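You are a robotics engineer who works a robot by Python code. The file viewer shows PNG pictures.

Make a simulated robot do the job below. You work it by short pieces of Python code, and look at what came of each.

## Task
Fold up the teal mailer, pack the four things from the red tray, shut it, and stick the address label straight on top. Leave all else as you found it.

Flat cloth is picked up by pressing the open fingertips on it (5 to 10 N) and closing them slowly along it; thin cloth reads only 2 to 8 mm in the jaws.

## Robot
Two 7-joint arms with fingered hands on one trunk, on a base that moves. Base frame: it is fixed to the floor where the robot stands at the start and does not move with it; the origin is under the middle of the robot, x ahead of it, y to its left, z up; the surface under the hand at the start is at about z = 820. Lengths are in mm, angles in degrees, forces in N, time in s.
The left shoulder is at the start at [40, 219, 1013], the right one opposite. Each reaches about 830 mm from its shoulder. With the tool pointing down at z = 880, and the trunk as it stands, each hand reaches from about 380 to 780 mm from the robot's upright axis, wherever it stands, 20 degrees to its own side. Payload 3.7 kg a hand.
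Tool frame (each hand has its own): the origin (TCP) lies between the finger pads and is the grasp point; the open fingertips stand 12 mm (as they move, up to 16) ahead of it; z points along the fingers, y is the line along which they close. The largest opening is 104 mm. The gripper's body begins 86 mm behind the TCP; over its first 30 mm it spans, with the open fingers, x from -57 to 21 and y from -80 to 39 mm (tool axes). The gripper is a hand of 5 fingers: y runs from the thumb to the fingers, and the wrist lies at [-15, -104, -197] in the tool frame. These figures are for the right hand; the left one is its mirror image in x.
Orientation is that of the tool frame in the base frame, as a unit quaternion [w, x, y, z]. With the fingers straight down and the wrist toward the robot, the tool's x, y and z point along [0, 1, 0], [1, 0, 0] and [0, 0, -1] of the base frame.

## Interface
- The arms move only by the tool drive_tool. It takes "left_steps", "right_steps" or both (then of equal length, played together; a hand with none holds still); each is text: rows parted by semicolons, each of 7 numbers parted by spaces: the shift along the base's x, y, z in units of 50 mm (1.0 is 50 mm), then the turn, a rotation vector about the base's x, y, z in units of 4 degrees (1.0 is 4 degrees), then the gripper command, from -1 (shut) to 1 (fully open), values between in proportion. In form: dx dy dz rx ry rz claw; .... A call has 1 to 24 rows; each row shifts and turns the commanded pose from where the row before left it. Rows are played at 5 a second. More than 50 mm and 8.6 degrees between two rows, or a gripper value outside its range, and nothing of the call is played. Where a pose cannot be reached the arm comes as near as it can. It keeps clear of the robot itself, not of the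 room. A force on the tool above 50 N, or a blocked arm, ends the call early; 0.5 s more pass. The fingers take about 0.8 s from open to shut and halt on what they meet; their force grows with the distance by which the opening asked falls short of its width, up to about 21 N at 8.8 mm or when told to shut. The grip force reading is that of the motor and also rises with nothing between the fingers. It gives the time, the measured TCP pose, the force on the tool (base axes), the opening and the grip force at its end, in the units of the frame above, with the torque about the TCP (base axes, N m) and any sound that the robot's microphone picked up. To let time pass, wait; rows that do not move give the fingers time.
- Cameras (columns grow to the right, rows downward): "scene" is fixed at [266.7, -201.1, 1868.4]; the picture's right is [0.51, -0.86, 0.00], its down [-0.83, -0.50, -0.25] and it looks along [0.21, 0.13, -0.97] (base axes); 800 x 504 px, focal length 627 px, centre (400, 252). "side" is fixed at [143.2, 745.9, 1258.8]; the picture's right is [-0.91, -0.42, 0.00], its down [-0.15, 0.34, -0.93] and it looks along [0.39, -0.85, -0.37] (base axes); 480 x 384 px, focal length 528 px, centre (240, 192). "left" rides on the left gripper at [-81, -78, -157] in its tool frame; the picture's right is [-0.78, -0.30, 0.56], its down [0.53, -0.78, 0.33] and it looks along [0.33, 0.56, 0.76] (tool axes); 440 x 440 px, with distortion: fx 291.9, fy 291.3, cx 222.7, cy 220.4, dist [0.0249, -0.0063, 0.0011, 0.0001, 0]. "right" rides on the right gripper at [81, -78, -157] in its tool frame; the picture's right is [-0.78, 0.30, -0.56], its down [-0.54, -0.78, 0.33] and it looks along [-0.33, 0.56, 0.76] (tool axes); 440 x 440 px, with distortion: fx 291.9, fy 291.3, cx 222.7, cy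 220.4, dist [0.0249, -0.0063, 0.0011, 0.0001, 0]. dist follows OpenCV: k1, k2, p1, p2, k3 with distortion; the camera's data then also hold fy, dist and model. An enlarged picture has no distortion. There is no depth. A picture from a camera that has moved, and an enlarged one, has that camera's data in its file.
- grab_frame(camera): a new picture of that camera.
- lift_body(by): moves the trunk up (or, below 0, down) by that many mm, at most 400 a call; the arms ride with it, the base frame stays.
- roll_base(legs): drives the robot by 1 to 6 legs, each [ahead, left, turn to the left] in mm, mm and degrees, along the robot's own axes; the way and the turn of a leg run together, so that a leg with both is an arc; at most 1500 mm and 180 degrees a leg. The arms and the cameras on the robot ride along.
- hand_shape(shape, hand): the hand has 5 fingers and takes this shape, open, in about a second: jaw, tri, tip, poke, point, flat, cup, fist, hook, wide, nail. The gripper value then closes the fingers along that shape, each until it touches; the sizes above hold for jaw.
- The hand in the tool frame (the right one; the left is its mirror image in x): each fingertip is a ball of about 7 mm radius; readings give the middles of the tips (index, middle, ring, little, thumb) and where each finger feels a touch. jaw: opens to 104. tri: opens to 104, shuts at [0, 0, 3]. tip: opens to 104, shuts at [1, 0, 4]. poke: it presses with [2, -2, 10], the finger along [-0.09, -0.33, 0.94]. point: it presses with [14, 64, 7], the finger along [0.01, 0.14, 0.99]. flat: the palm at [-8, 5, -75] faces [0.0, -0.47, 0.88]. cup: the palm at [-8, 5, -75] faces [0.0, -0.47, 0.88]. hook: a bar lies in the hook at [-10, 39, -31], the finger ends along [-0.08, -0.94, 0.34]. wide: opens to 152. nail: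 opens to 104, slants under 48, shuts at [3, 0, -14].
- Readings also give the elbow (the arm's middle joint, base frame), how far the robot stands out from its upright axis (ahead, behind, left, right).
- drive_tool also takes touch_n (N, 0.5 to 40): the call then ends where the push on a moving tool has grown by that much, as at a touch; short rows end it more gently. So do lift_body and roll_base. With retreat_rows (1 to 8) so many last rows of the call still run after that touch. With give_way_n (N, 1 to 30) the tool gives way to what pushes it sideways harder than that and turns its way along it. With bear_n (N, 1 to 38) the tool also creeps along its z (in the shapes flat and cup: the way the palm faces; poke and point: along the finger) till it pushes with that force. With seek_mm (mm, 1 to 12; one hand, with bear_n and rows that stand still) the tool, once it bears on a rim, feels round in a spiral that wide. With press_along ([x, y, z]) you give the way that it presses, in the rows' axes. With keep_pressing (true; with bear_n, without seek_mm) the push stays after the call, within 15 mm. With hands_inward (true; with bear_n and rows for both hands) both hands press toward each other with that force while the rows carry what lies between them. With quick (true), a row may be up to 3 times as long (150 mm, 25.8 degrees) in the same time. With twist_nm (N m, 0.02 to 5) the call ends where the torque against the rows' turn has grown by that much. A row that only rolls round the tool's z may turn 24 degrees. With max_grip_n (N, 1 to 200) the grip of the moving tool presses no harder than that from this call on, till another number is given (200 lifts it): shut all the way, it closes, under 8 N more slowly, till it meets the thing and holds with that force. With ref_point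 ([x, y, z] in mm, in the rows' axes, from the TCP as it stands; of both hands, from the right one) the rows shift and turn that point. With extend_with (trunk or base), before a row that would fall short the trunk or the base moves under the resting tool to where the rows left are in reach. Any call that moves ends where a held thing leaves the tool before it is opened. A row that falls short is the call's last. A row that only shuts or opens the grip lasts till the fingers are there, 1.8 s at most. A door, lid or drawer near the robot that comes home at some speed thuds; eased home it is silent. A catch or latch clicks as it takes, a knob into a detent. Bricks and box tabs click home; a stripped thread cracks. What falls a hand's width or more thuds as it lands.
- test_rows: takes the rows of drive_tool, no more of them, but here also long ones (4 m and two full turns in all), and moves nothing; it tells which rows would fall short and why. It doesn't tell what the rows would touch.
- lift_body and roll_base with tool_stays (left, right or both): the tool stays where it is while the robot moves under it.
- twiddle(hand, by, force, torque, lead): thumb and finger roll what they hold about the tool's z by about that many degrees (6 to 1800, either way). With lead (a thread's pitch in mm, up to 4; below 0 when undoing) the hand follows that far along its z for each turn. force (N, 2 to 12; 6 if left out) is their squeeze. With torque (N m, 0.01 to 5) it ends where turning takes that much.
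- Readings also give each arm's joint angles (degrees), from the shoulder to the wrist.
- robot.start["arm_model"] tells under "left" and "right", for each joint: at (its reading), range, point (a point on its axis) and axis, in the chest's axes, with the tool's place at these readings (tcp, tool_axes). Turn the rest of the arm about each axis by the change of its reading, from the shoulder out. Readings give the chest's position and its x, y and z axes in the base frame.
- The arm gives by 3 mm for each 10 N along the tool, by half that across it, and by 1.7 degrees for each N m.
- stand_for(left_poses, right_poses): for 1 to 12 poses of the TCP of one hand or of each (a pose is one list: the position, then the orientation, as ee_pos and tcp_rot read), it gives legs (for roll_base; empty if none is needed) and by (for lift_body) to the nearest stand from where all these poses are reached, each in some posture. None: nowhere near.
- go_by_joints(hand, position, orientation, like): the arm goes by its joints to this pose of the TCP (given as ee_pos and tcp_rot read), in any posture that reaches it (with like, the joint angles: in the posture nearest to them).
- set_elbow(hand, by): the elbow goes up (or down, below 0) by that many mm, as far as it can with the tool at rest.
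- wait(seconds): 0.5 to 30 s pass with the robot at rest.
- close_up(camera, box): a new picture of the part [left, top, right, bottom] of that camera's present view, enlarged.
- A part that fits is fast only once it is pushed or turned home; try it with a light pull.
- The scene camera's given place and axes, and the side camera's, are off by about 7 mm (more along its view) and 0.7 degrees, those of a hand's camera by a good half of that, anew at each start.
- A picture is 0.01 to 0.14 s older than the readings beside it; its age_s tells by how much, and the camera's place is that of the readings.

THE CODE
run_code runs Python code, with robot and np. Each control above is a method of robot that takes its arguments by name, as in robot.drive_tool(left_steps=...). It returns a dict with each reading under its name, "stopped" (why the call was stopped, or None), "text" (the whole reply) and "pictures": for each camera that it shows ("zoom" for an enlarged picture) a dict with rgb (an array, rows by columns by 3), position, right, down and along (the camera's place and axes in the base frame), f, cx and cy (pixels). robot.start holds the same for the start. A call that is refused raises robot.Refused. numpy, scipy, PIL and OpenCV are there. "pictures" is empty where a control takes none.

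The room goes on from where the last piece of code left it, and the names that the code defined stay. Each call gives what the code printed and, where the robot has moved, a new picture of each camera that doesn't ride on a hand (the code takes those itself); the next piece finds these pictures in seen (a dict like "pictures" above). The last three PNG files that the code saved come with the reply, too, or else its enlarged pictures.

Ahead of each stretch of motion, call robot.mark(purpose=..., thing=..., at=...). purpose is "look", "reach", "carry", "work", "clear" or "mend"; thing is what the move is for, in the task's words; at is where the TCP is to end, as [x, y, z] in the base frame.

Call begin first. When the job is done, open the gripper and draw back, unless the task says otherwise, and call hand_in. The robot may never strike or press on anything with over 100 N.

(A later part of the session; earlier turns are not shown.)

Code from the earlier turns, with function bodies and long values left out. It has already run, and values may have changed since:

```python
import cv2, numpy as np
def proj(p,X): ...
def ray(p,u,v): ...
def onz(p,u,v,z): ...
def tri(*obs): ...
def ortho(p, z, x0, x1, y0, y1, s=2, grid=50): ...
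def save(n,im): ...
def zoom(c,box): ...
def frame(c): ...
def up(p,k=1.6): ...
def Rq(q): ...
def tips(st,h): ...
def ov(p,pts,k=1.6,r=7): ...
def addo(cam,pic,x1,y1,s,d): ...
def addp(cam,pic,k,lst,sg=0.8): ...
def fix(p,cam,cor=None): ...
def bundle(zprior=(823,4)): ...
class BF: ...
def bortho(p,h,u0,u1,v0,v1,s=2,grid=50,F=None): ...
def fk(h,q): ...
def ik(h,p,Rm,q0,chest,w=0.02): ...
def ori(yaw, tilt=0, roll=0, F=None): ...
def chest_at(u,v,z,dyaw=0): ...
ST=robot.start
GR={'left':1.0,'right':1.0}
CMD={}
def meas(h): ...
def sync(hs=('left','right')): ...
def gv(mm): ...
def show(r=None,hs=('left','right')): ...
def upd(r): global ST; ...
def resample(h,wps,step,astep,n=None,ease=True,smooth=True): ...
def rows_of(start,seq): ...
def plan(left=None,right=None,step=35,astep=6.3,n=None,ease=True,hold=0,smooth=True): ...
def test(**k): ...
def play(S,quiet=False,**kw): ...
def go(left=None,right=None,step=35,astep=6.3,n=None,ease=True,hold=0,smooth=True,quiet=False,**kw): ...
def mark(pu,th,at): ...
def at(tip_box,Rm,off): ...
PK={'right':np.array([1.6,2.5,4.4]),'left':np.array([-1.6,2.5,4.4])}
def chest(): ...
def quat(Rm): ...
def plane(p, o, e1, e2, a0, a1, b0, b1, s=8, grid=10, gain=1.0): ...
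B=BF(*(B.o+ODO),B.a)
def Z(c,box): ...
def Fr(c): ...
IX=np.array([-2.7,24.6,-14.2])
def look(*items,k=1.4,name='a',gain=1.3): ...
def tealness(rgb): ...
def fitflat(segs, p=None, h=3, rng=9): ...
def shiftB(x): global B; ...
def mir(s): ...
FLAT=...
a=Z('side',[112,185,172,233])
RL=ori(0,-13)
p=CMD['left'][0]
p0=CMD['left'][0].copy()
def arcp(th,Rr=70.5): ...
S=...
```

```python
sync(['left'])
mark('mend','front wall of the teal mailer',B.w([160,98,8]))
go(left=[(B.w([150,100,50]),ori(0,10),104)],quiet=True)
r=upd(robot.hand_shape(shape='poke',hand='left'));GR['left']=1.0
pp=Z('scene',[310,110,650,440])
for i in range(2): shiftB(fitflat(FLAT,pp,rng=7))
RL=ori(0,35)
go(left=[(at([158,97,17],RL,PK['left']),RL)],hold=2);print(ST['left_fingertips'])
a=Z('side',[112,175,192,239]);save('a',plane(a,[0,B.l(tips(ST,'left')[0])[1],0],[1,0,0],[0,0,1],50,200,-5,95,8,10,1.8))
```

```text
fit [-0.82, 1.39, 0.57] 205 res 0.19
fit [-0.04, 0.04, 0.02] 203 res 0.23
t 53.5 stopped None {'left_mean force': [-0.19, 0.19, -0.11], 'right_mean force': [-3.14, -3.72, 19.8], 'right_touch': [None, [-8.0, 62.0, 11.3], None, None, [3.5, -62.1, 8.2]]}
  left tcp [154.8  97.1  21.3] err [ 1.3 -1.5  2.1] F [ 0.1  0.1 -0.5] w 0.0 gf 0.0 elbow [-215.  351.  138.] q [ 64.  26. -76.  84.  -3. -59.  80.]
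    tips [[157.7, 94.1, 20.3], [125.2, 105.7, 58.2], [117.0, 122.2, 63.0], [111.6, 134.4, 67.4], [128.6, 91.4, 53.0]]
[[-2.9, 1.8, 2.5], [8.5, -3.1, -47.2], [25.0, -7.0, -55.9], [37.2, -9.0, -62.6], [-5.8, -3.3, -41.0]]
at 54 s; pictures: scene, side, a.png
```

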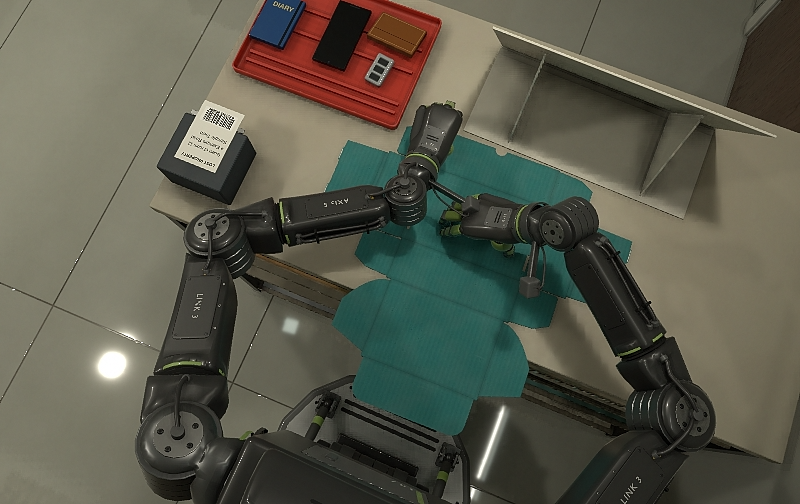

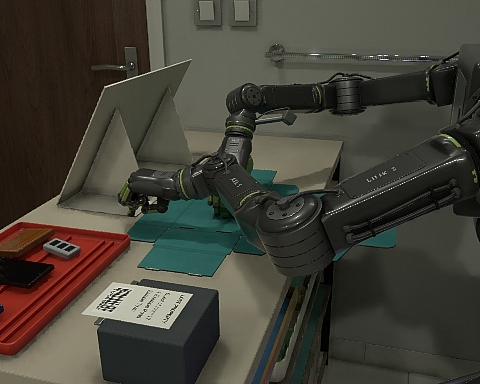

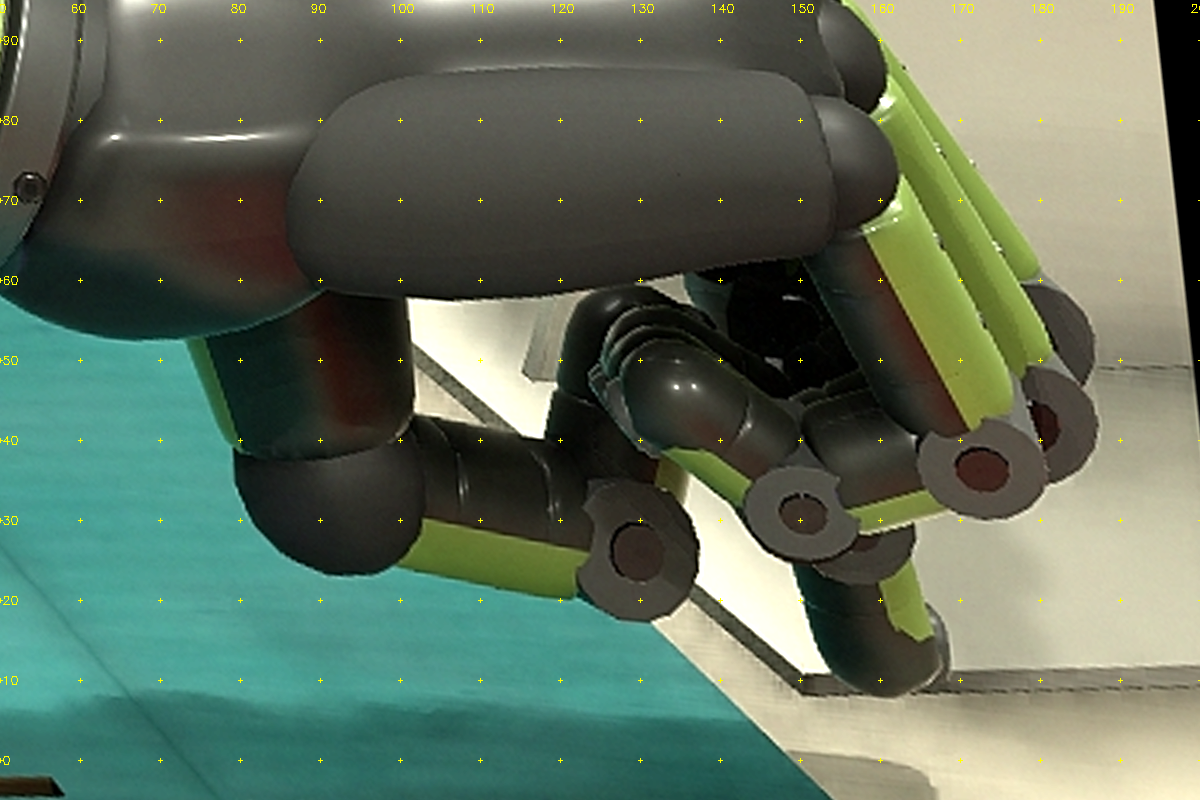

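```python
sync(['left'])
RL=ori(0,28)
go(left=[(at([157,97,11.5],RL,PK['left']),RL)],n=3,hold=1)
r=go(left=[(at([157,97,4],RL,PK['left']),RL)],n=6,ease=False,touch_n=1.5)
p=CMD['left'][0];print(B.l(p+CMD['left'][1]@PK['left']))
r=go(left=[(p+B.R@[-7.5,0,0],None)],n=5,hold=2,ease=False);print(ST['left_fingertips'][0])
look(('side',[120,200,160,232]),('left',[170,170,260,260]))
```

```text
t 56.5 stopped None {'right_touch': [None, [-7.4, 62.1, 10.1], None, None, [2.9, -59.8, 8.9]]}
  left tcp [153.6  98.9  13. ] err [ 0.9  0.3 -1.2] F [ 0.4  0.2 -0.2] w 0.0 gf 0.0 elbow [-212.  349.  142.] q [ 66.  25. -76.  82.   7. -60.  74.]
    tips [[156.4, 96.0, 11.6], [128.7, 107.4, 53.2], [121.1, 123.9, 59.0], [116.2, 136.1, 64.0], [131.4, 93.1, 47.6]]
t 58.2 stopped stopped in row 6 (left hand): the force on the tool changed by as much as was asked; the commanded pose now lies on the row's line, as far along as the tool got {'left_touch': [[-2.1, -1.5, 8.4], None, None, None, None], 'right_touch': [None, [-7.7, 61.6, 11.1], None, None, [2.5, -62.0, 7.8]]}
  left tcp [152.1  98.4  10. ] err [0. 0. 0.] F [-0.7 -1.   1.7] w 0.0 gf 0.1 elbow [-210.  346.  143.] q [ 65.  25. -76.  82.   7. -59.  74.]
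    tips [[154.0, 96.2, 7.3], [127.1, 106.9, 50.2], [119.5, 123.4, 56.0], [114.6, 135.6, 61.0], [129.8, 92.6, 44.6]]
[156.3  96.8   7.3]
t 59.8 stopped None {'left_mean force': [1.99, -0.64, 1.34], 'left_touch': [[-2.0, -3.6, 4.6], None, None, None, None], 'right_mean force': [-3.9, -4.03, 19.57], 'right_touch': [None, [-7.9, 61.9, 10.3], None, None, [3.5, -62.5, 8.0]]}
  left tcp [147.8  99.6  10.5] err [3.2 1.2 0.5] F [ 2.1 -1.9  1. ] w 0.0 gf 0.1 elbow [-216.  350.  143.] q [ 65.  26. -76.  84.   6. -60.  74.]
    tips [[151.6, 97.1, 7.8], [122.8, 108.2, 50.7], [115.3, 124.7, 56.5], [110.3, 136.8, 61.5], [125.6, 93.9, 45.1]]
[-2.5, 2.1, 4.2]
at 60 s; pictures: scene, side, a.png
```

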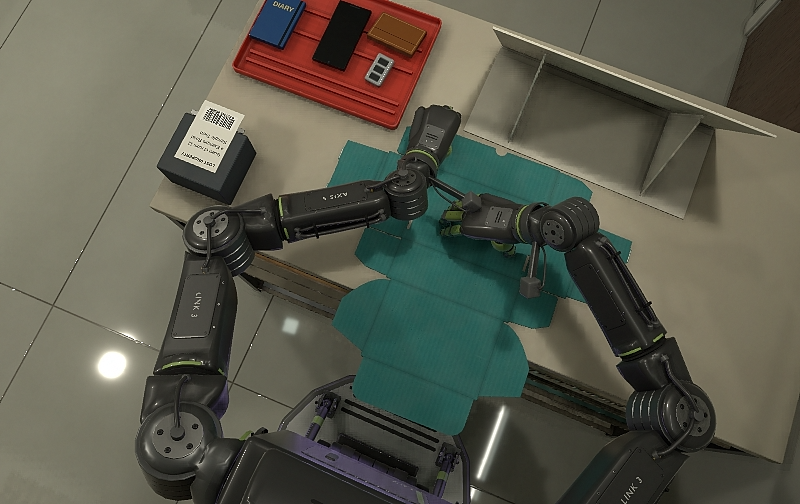

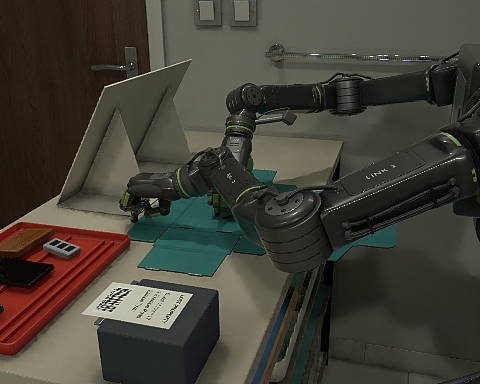

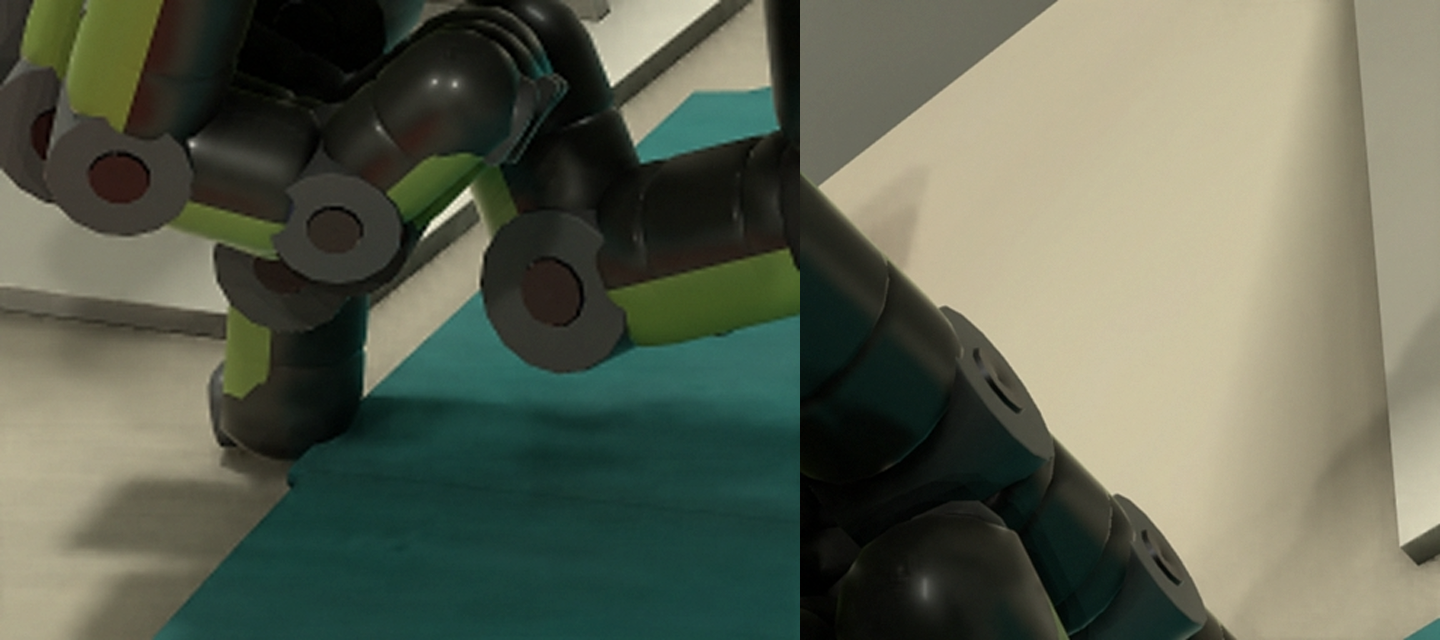

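```python
def tipseq(h,lst,yaw=0,roll=0,g=None):
    out=[]
    for c,t in lst:
        Rm=ori(yaw,t,roll);out.append((at(c,Rm,PK[h]),Rm,GR[h] if g is None else g))
    return {h:out}
lst=[((146.5,97,7.3),28),((146.5,97,7.3),23),((146.5,97,7.4),16),((146.5,97,8),9),((146.5,97,9),2),((146.5,97,10.5),-5),((146.3,97,13),-10),((146,97,17),-12),((145,97,22),-13),((145,97,22),-13),((145,97,22),-13)]
mark('work','front wall of the teal mailer',B.w([145,97,22]))
r=play(tipseq('left',lst));print(ST['left_fingertips'][0])
look(('side',[110,185,170,233]),('left',[170,210,290,330]))
```

```text
t 62.6 stopped None {'left_mean force': [0.22, -0.28, 0.55], 'right_mean force': [-3.29, -2.86, 19.13], 'right_touch': [None, [-7.6, 61.6, 11.7], None, None, [2.8, -61.3, 7.5]]}
  left tcp [144.6  99.4  26.6] err [ 1.1  0.8 -0.2] F [ 0.3 -0.  -0.5] w 0.0 gf 0.1 elbow [-172.  252.  219.] q [ 80.   8. -68.  41.  55. -76.  32.]
    tips [[143.6, 96.9, 23.4], [152.3, 107.6, 73.3], [150.5, 124.1, 82.7], [150.1, 136.3, 89.8], [150.6, 93.4, 67.3]]
[-2.5, -0.3, 3.3]
at 63 s; pictures: scene, side, a.png
```

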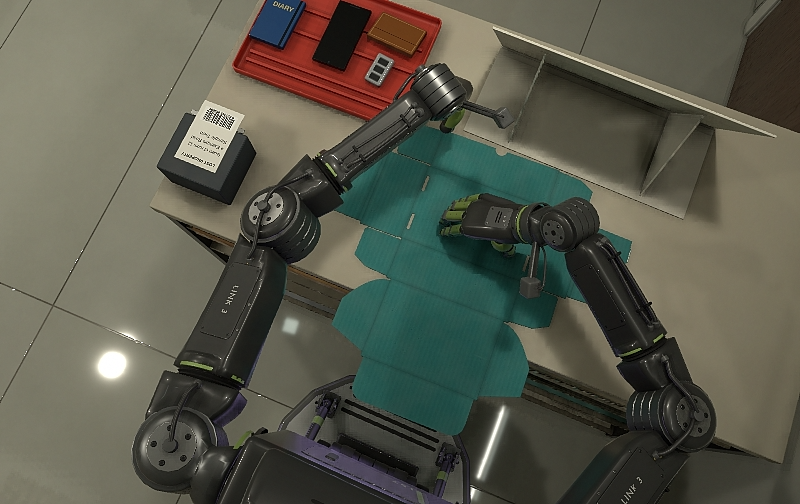

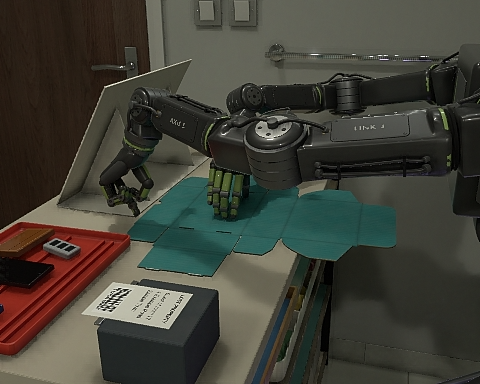

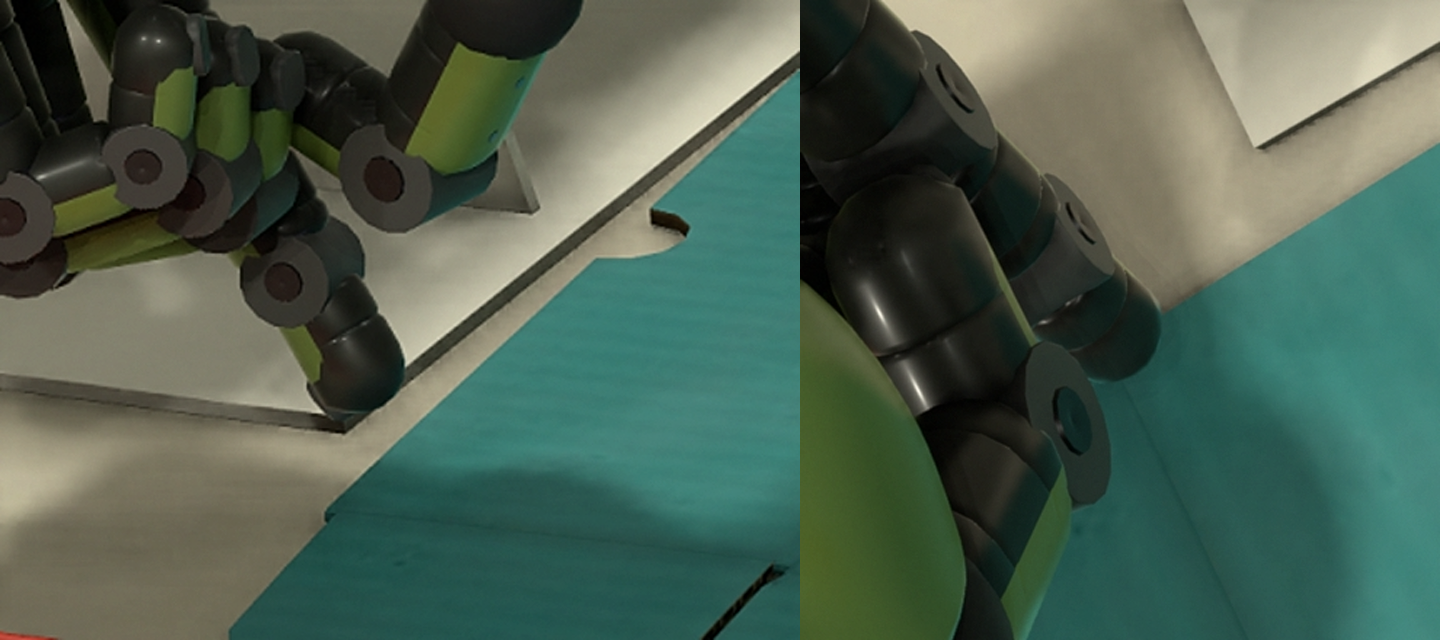

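```python
pp=Z('scene',[310,110,650,440])
for i in range(2): shiftB(fitflat(FLAT,pp,rng=7))
sync(['left'])
RL=ori(0,30)
mark('mend','front wall of the teal mailer',B.w([150,97,9]))
go(left=[(at([158,97,20],ori(0,10),PK['left']),ori(0,10)),(at([156,97,11],RL,PK['left']),RL)],hold=1,quiet=True)
r=go(left=[(at([155,97,4],RL,PK['left']),RL)],n=4,ease=False,touch_n=1.5)
lst=[((152,97,7),30),((149,97,7),30),((146.5,97,7),30),((146.5,97,7),30),((146.5,97,7),26),((146.5,97,7),22),((146.5,97,7),18),((146.5,97,7),14),((146.5,97,7),10),((146.5,97,7),10),((146.5,97,7),10)]
h0=B.l(CMD['left'][0]+CMD['left'][1]@PK['left'])[2]
lst=[((c_[0],c_[1],h0),t) for c_,t in lst]
r=play(tipseq('left',lst),bear_n=4,press_along=[0,0,-1]);print(ST['left_fingertips'][0])
look(('side',[120,200,160,232]),('left',[190,230,280,320]))
```

```text
fit [0.12, 0.13, 0.03] 224 res 0.17
fit [-0.01, 0.0, -0.0] 225 res 0.24
t 68.6 stopped stopped in row 4 (left hand): the force on the tool changed by as much as was asked; the commanded pose now lies on the row's line, as far along as the tool got {'left_touch': [[-2.7, -2.8, 7.8], None, None, None, None], 'right_touch': [None, [-8.1, 61.8, 10.1], None, None, [4.9, -60.6, 7.9]]}
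  left tcp [151.   98.8  10.2] err [0. 0. 0.] F [ 0.6 -0.5  0.7] w 0.0 gf 0.1 elbow [-214.  350.  142.] q [ 65.  26. -77.  83.   4. -59.  77.]
    tips [[152.2, 96.7, 7.4], [124.7, 107.4, 49.6], [117.1, 123.9, 55.2], [112.1, 136.1, 60.0], [127.6, 93.1, 44.1]]
t 71.0 stopped None {'left_mean force': [6.32, 1.55, 5.81], 'left_touch': [[-1.7, -0.9, 7.3], None, None, None, None], 'right_mean force': [-4.03, -3.48, 20.38], 'right_touch': [None, [-8.0, 62.6, 10.9], None, None, [5.2, -61.9, 9.4]]}
  left tcp [145.3 102.1  11.8] err [0. 0. 0.] F [7.9 0.1 5.7] w 0.0 gf 0.0 elbow [-193.  328.  176.] q [ 72.  22. -74.  74.  32. -65.  59.]
    tips [[147.4, 100.2, 8.7], [133.5, 110.6, 57.6], [127.9, 127.1, 65.4], [124.6, 139.3, 71.5], [134.6, 96.3, 51.5]]
[-1.9, 1.5, 3.4]
at 71 s; pictures: scene, side, a.png
```

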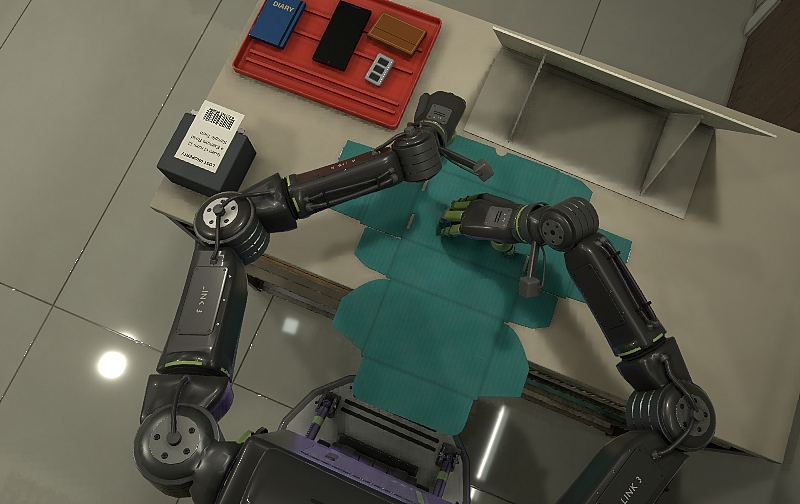

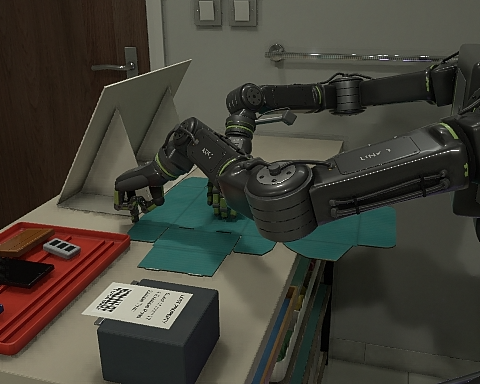

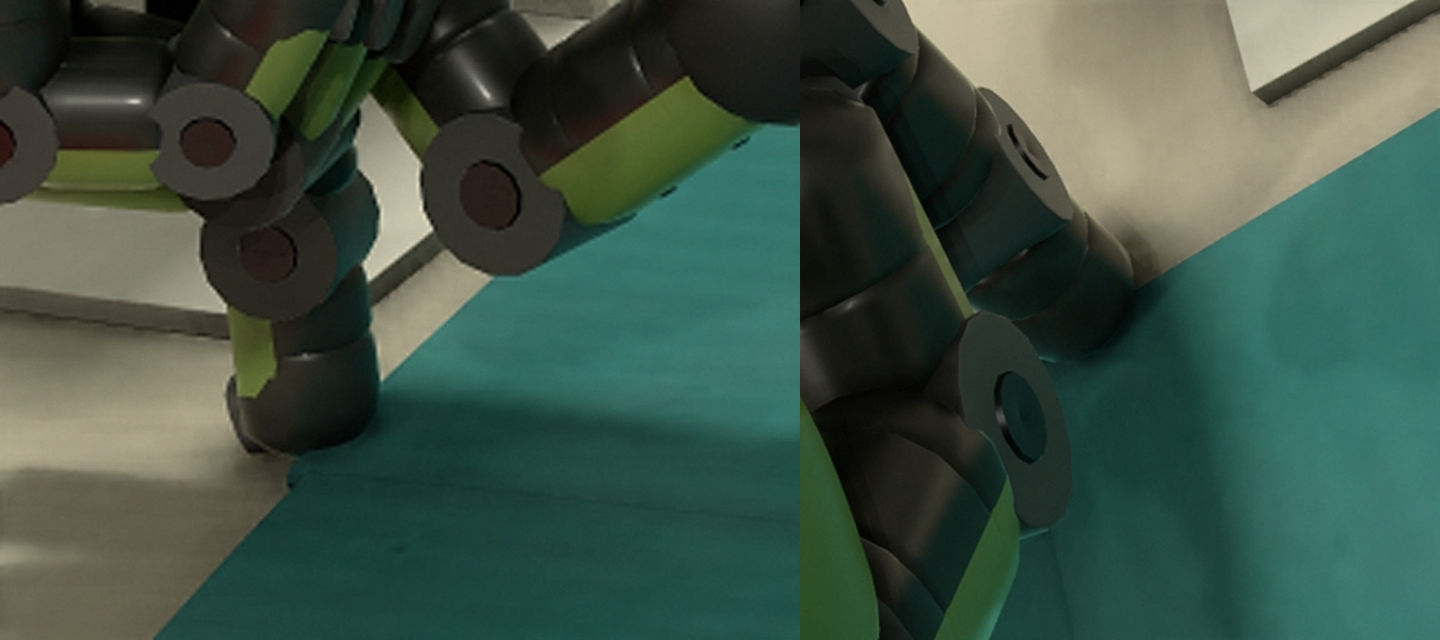

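```python
sync()
mark('mend','lid of the teal mailer',B.w([-262,-10,20]))
RL=ori(0,0)
go(left=[(at([152,97,18],ori(0,8),PK['left']),ori(0,8)),(at([160,97,16],RL,PK['left']),RL)],right=[(B.w([-45,-15,45]),ori(90,0)),(B.w([-230,-12,45]),ori(95,0)),(B.w([-255,-10,24]),ori(95,0))],hold=1)
sync()
mark('work','lid of the teal mailer',B.w([-275,-10,-10]))
go(right=[(B.w([-256,-10,11]),None),(B.w([-266,-10,4]),None),(B.w([-276,-10,-6]),None)],n=6,hold=3)
look(('side',[110,150,410,300]),('left',[150,100,440,390]))
```

```text
t 74.3 stopped None {'right_touch': [None, [-15.3, 61.4, 11.5], None, None, None]}
  left tcp [156.4  95.5  16.9] err [-1.1 -3.1 -3.5] F [ 0.5 -0.1 -0.1] w 0.0 gf 0.1 elbow [-179.  291.  199.] q [ 76.  15. -71.  58.  46. -68.  45.]
    tips [[156.8, 92.4, 13.8], [153.9, 103.8, 64.2], [150.1, 120.3, 73.0], [148.3, 132.5, 79.7], [153.5, 89.5, 57.9]]
  right tcp [-255.1  -13.5   14.3] err [-0.1 -3.5 -9.7] F [1.  1.1 2.4] w 98.5 gf 0.1 elbow [-266. -399.  185.] q [ 71.  40. -81. 132.  82. -62.  -8.]
    tips [[-266.0, 43.8, 8.5], [-249.3, 46.4, 8.1], [-233.1, 47.9, 12.6], [-216.2, 46.5, 30.9], [-251.0, -72.9, 14.5]]
t 76.2 stopped None {'left_mean force': [0.07, -0.12, 0.29], 'left_touch': [None, None, None, None, [-2.6, -20.2, -19.0]], 'right_mean force': [0.36, 0.2, 3.03], 'right_touch': [None, [-14.9, 62.7, 11.5], [-31.2, 64.2, 6.9], None, None]}
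  right tcp [-277.4   -9.1   -6.8] err [-1.4  0.9 -0.8] F [0.  0.2 2.3] w 98.5 gf 0.0 elbow [-270. -397.  169.] q [ 68.  40. -83. 135.  75. -61.  -4.]
    tips [[-288.4, 48.1, -12.4], [-271.7, 50.8, -12.7], [-254.5, 52.3, -9.2], [-238.7, 50.8, 10.1], [-273.2, -68.5, -6.8]]
at 76 s; pictures: scene, side, a.png
```

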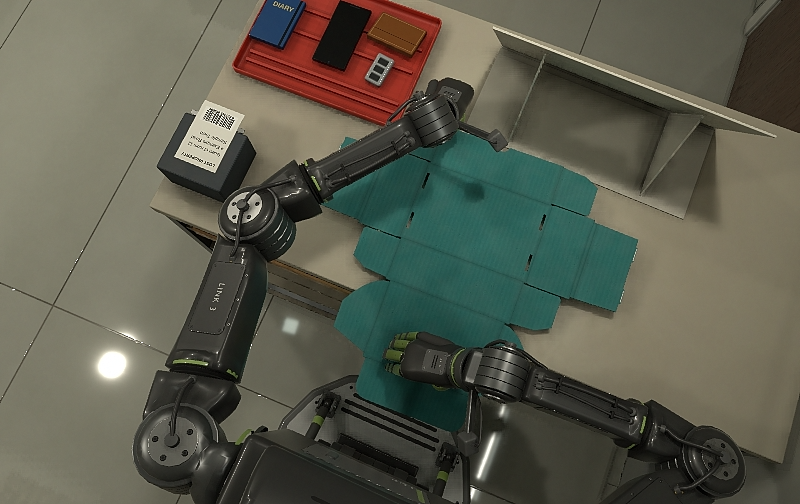

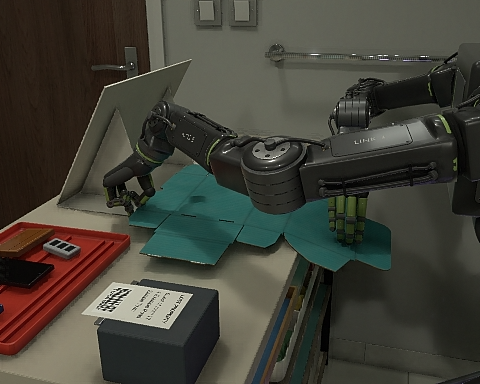

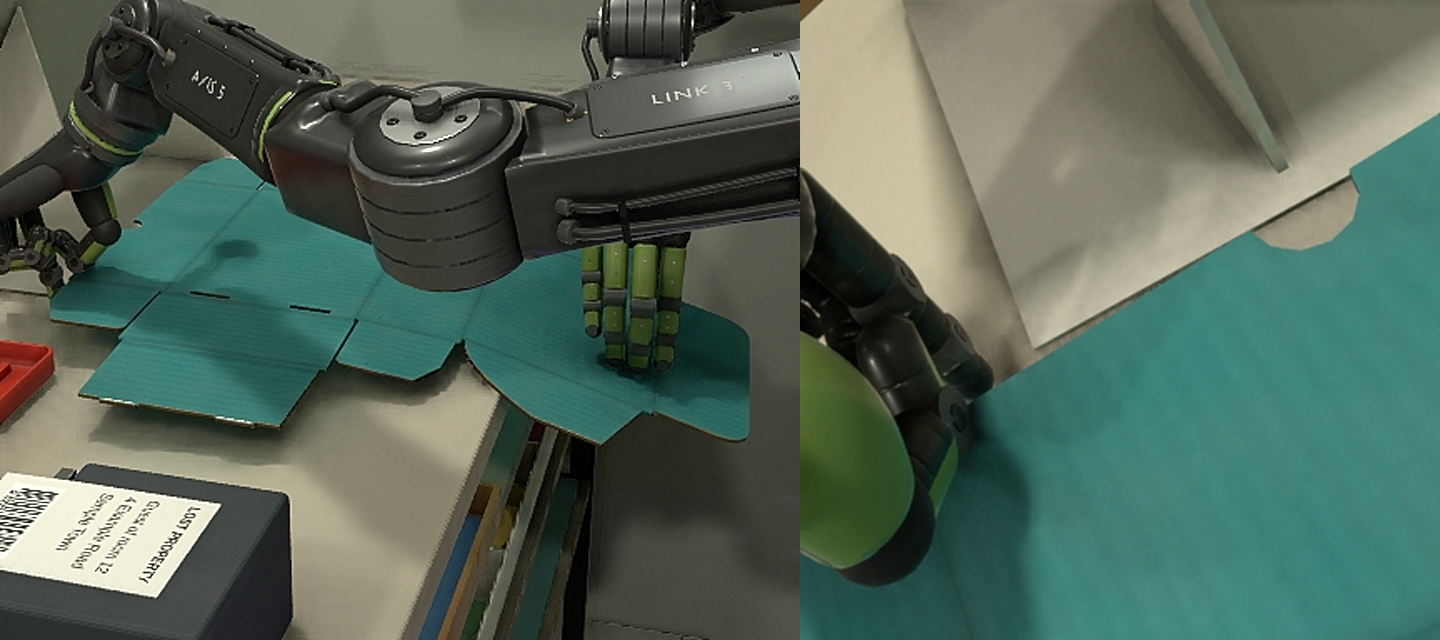

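```python
zs_=Z('side',[110,170,250,282]);zc_=Z('scene',[320,110,520,236]);zl_=Z('left',[130,130,400,400])
save('a',up(zs_,2));save('b',up(zc_,1.5));save('c',up(zl_,2))
```

```text
at 76 s; pictures: a.png, b.png, c.png
```

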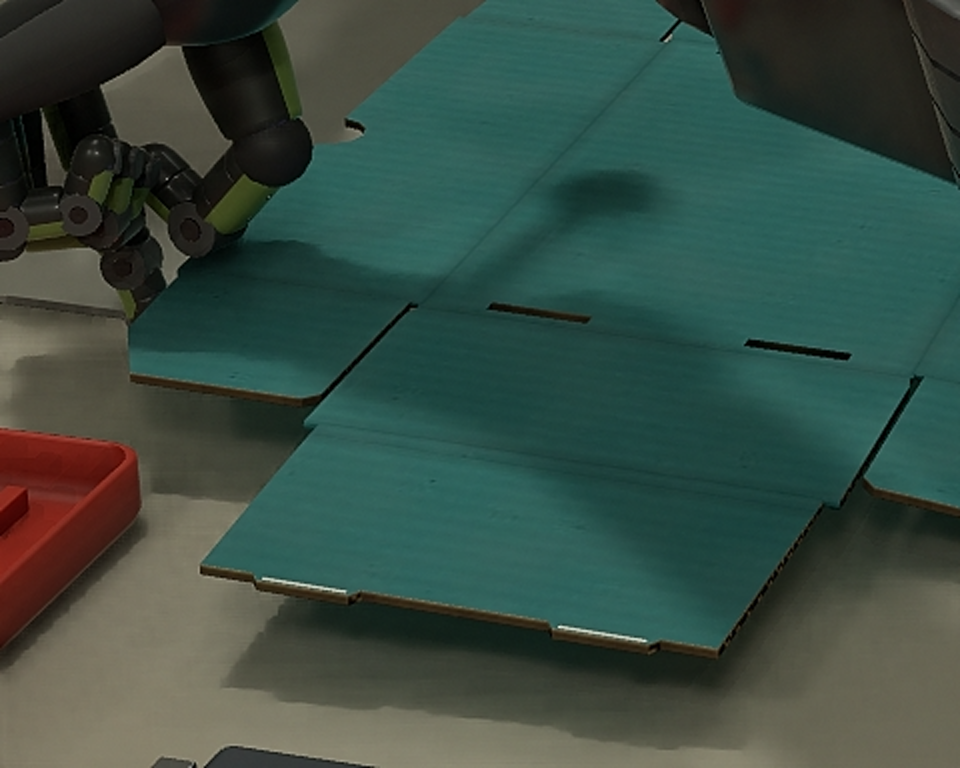

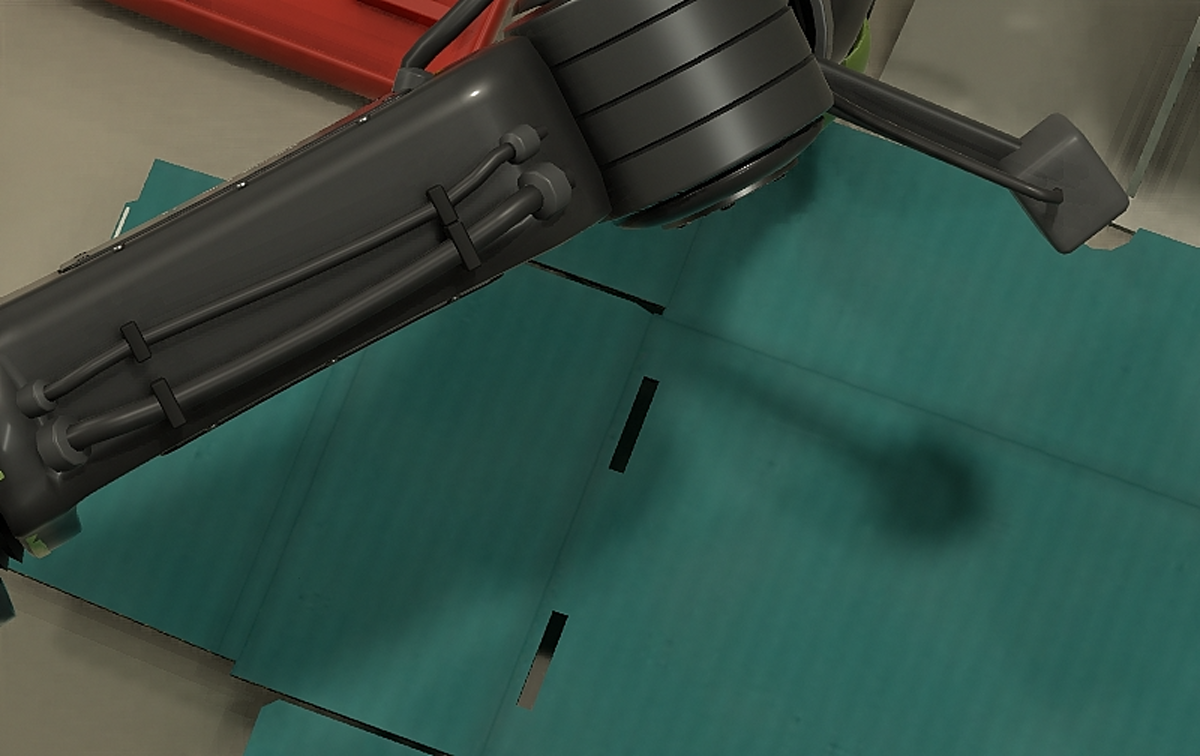

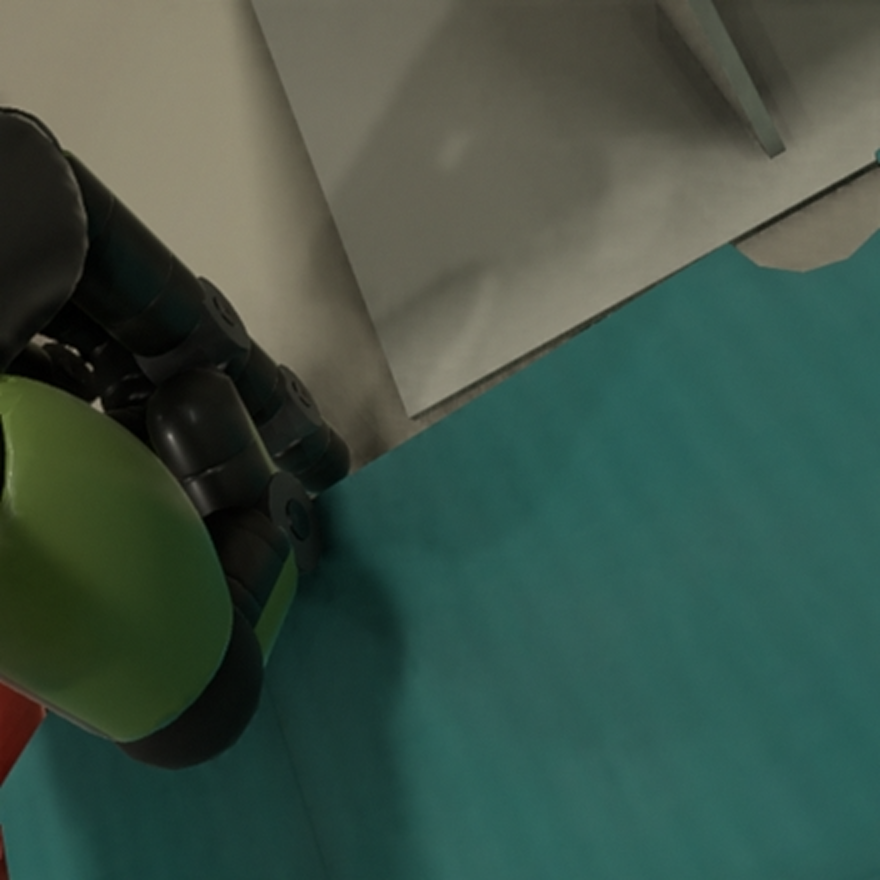

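```python
def T(*o):
    X,e_=tri(*[(p_,u/k,v/k) for p_,k,u,v in o]);return B.l(X).round(1),e_
print('A',T((zs_,2,201,566),(zc_,1.5,156,158)))
print('slot far',T((zs_,2,540,313),(zc_,1.5,634,425)))
print('slot near',T((zs_,2,798,349),(zc_,1.5,542,660)))
print('notch R',T((zs_,2,345,119),(zc_,1.5,1139,228),(zl_,2,877,152)))
print('notch L',T((zs_,2,318,143),(zl_,2,730,243)))
print('H',T((zs_,2,839,505),(zc_,1.5,231,676)))
def onv(p,u,v,vv):
    o=B.l(p['position']);d=ray(p,u,v)@B.R;return o+d*(vv-o[1])/d[1]
print('F',onv(zs_,178/2,270/2,110.7))
print(robot.test_rows(left_steps=';'.join(rows_of(CMD['left'],plan(left=[(at([140,97,11],ori(0,-22),PK['left']),ori(0,-22))])['left'])))['text'])
```

```text
A (array([ 59.9, 267.3,  29.4]), [0.4, 0.4])
slot far (array([ 31.7, 105.6,  29.8]), [0.4, 0.4])
slot near (array([-44.1, 105.8,  27.1]), [0.4, 0.4])
notch R (array([141.7, -13.5,  34.6]), [1.0, 1.0, 1.5])
notch L (array([141.8,   7.9,  34.4]), [1.1, 1.1])
H (array([-79.4, 188.2,  23.9]), [0.1, 0.1])
F [139.6 110.7  34. ]
every row is in reach
left fingertips at the last pose, as now bent (base frame): [[725.0, -46.0, 831.0], [738.0, -31.0, 879.0], [735.0, -15.0, 887.0], [734.0, -3.0, 895.0], [739.0, -46.0, 873.0]]
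at 76 s; pictures: scene, side
```

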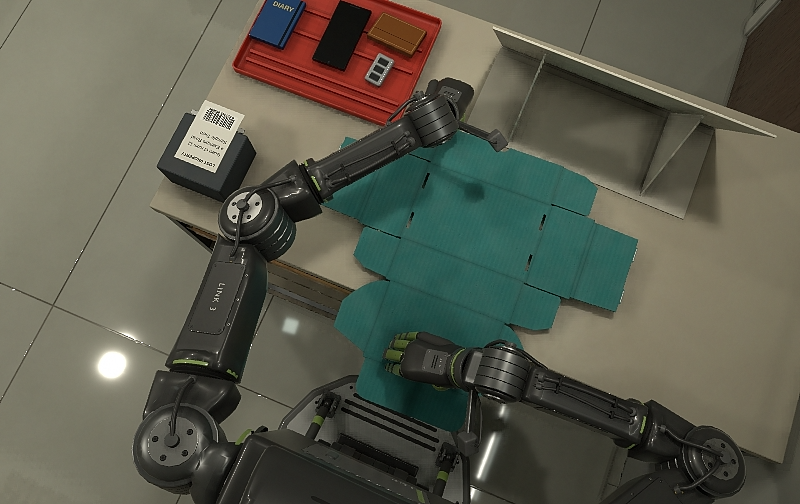

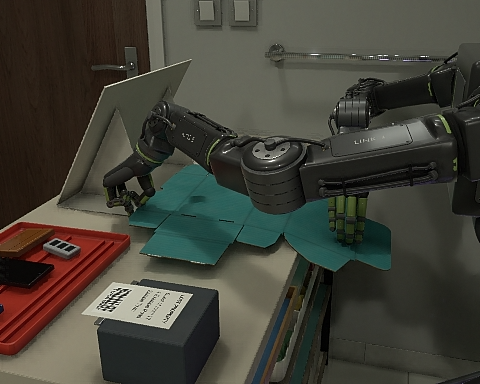

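```python
shiftB([-6.5,-2,0])
RL=ori(0,-24)
mark('reach','front wall of the teal mailer',B.w([139,97,11]))
go(left=[(at([152,97,12],ori(0,-12),PK['left']),ori(0,-12)),(at([139,97,11.5],RL,PK['left']),RL)],n=6,hold=1)
mark('reach','base of the teal mailer',B.w([-35,-15,40]))
go(right=[(B.w([-268,-8,5]),None),(B.w([-264,-8,24]),None),(B.w([-215,-10,52]),ori(92,0)),(B.w([-90,-15,56]),ori(90,0)),(B.w([-35,-15,44]),ori(90,0))],hold=1)
look(('side',[110,170,250,282]),('left',[130,130,400,400]))
```

```text
t 78.2 stopped None {'left_touch': [None, [8.8, -2.2, -26.5], None, None, [-2.0, -16.0, -19.8]], 'right_touch': [None, [-15.2, 62.2, 12.5], [-31.0, 64.0, 6.3], None, None]}
  left tcp [136.7  98.9  15.8] err [-1.8  0.3 -0.7] F [1.3 0.4 0.7] w 0.0 gf 0.1 elbow [-168.  176.  249.] q [ 86.  -6. -65.   8.  61. -77.  16.]
    tips [[136.3, 96.2, 12.1], [151.8, 107.9, 60.6], [152.9, 124.0, 69.7], [153.8, 136.2, 76.6], [150.3, 93.2, 54.6]]
t 80.8 stopped None {'left_touch': [[-3.4, 1.8, -18.6], None, None, None, None]}
  right tcp [-34.8 -14.9  41.4] err [ 0.2  0.1 -2.6] F [-0.  -0.3  0.3] w 98.5 gf 0.0 elbow [-212. -335.  199.] q [ 76.  27. -73.  84. 100. -70. -41.]
    tips [[-41.7, 43.1, 37.4], [-24.8, 44.6, 37.1], [-7.9, 45.3, 41.4], [8.2, 41.6, 59.8], [-34.9, -74.4, 39.7]]
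at 81 s; pictures: scene, side, a.png
```

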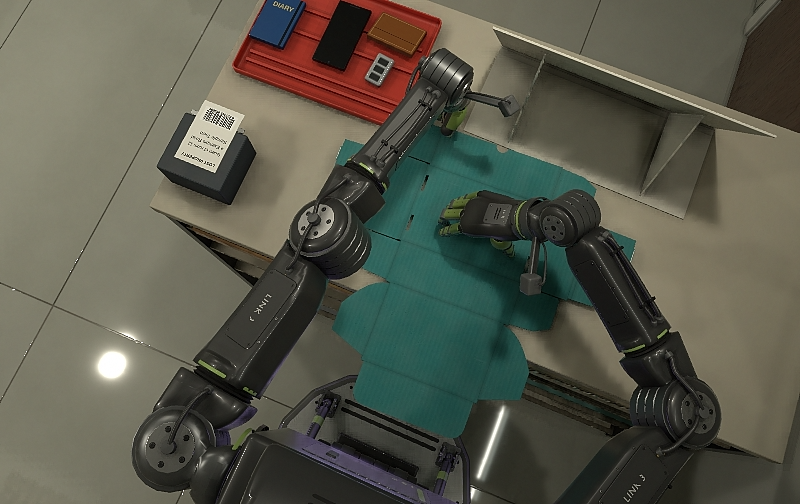

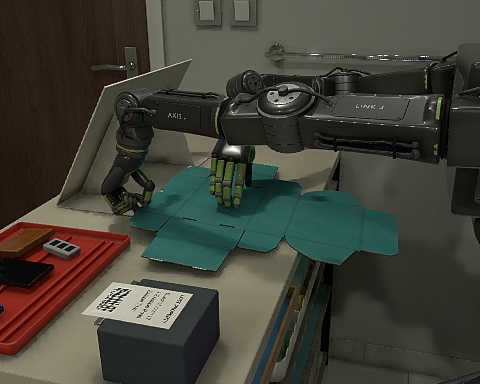

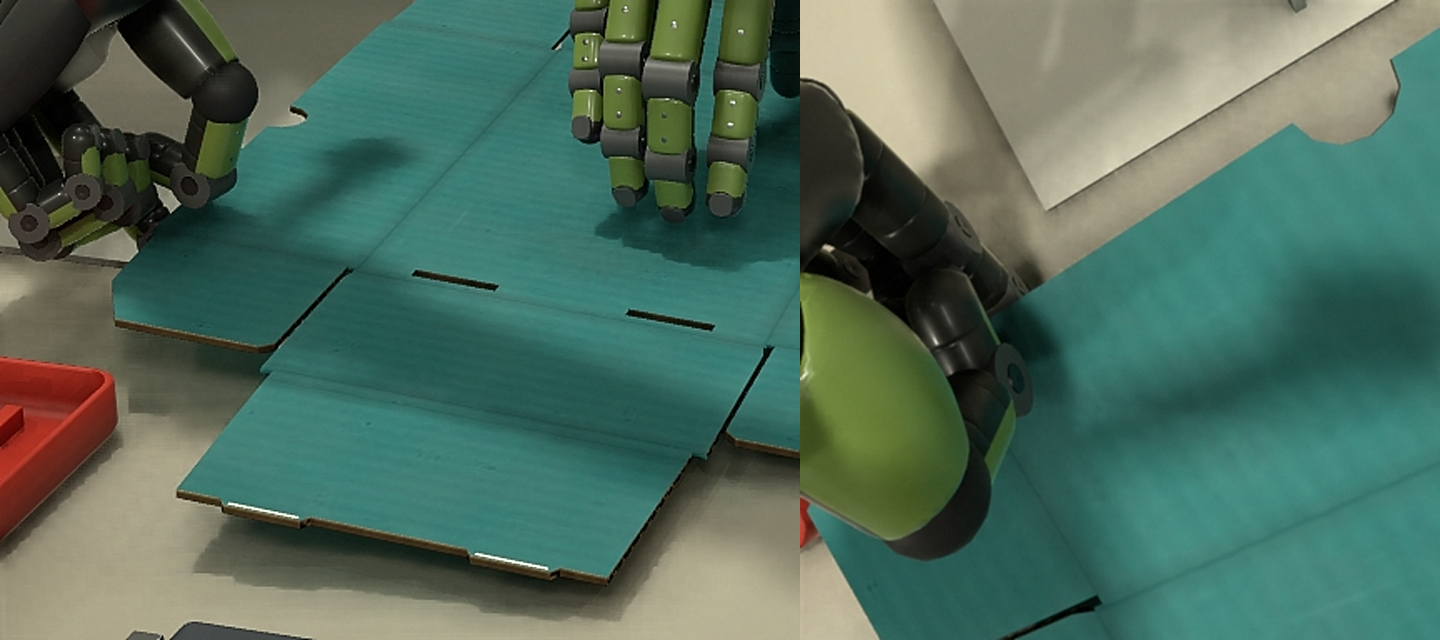

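```python
mark('work','hold down the teal mailer',B.w([-22,-15,13]))
go(right=[(B.w([-24,-15,30]),ori(90,1)),(B.w([-22,-15,17]),ori(90,1))],n=4,quiet=True)
r=go(right=[(None,None)],n=7,bear_n=22,press_along=[0,0,-1],keep_pressing=True);show(hs=['left'])
pp=Z('scene',[310,110,650,440])
FLAT2=mir([(-20,269,20,269),(68.8,200,66,265),(-68.8,200,-66,265),(-80,178,-125,178),(-356.5,0,-356.5,75),(-295,98.5,-335,98.5),(-215,169,-255,169)])
for i in range(3): shiftB(fitflat(FLAT2,pp,rng=12 if i==0 else 6))
show()
look(('side',[110,170,250,282]),('left',[130,130,400,400]))
```

```text
t 84.0 stopped None {'left_mean force': [2.83, 0.89, -3.06], 'left_touch': [[-3.5, 3.6, -12.1], None, None, None, None], 'right_mean force': [-2.44, -2.81, 17.3], 'right_touch': [None, [-8.6, 61.1, 11.7], None, None, [1.8, -63.1, 6.5]]}
  right tcp [-21.7 -13.8  13.9] err [0. 0. 0.] F [-4.4 -3.3 23.8] w 97.3 gf 0.0 elbow [-216. -328.  185.] q [ 74.  26. -74.  79. 101. -67. -46.]
    tips [[-28.4, 44.3, 12.1], [-10.8, 45.2, 11.6], [5.4, 46.1, 16.6], [21.2, 41.7, 35.0], [-21.3, -75.5, 11.2]]
t 84.0 stopped None {'left_mean force': [2.83, 0.89, -3.06], 'left_touch': [[-3.5, 3.6, -12.1], None, None, None, None], 'right_mean force': [-2.44, -2.81, 17.3], 'right_touch': [None, [-8.6, 61.1, 11.7], None, None, [1.8, -63.1, 6.5]]}
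  left tcp [135.8  99.5  15.1] err [-2.7  0.9 -1.4] F [ 1.5  0.5 -2.7] w 0.0 gf 0.0 elbow [-168.  177.  250.] q [ 86.  -6. -65.   8.  61. -77.  16.]
    tips [[136.7, 97.1, 11.1], [151.7, 107.6, 60.5], [152.2, 124.4, 69.0], [153.0, 136.6, 76.0], [149.6, 93.7, 53.9]]
fit [1.54, 2.16, 0.53] 130 res 0.17
fit [-0.13, 0.05, 0.01] 137 res 0.14
fit [-0.02, -0.01, -0.0] 137 res 0.23
t 84.0 stopped None {'left_mean force': [2.83, 0.89, -3.06], 'left_touch': [[-3.5, 3.6, -12.1], None, None, None, None], 'right_mean force': [-2.44, -2.81, 17.3], 'right_touch': [None, [-8.6, 61.1, 11.7], None, None, [1.8, -63.1, 6.5]]}
  left tcp [135.4  96.   15.1] err [-2.7  0.9 -1.4] F [ 1.5  0.4 -2.7] w 0.0 gf 0.0 elbow [-168.  176.  250.] q [ 86.  -6. -65.   8.  61. -77.  16.]
    tips [[136.2, 93.6, 11.1], [151.3, 103.9, 60.5], [151.9, 120.8, 69.0], [152.9, 133.0, 76.0], [149.0, 90.1, 53.9]]
  right tcp [-23.3 -15.8  13.9] err [0. 0. 0.] F [-4.4 -3.3 23.8] w 97.3 gf 0.0 elbow [-220. -329.  185.] q [ 74.  26. -74.  79. 101. -67. -46.]
    tips [[-29.3, 42.4, 12.1], [-11.7, 43.1, 11.6], [4.4, 43.9, 16.6], [20.2, 39.3, 35.0], [-23.4, -77.5, 11.2]]
at 84 s; pictures: scene, side, a.png
```

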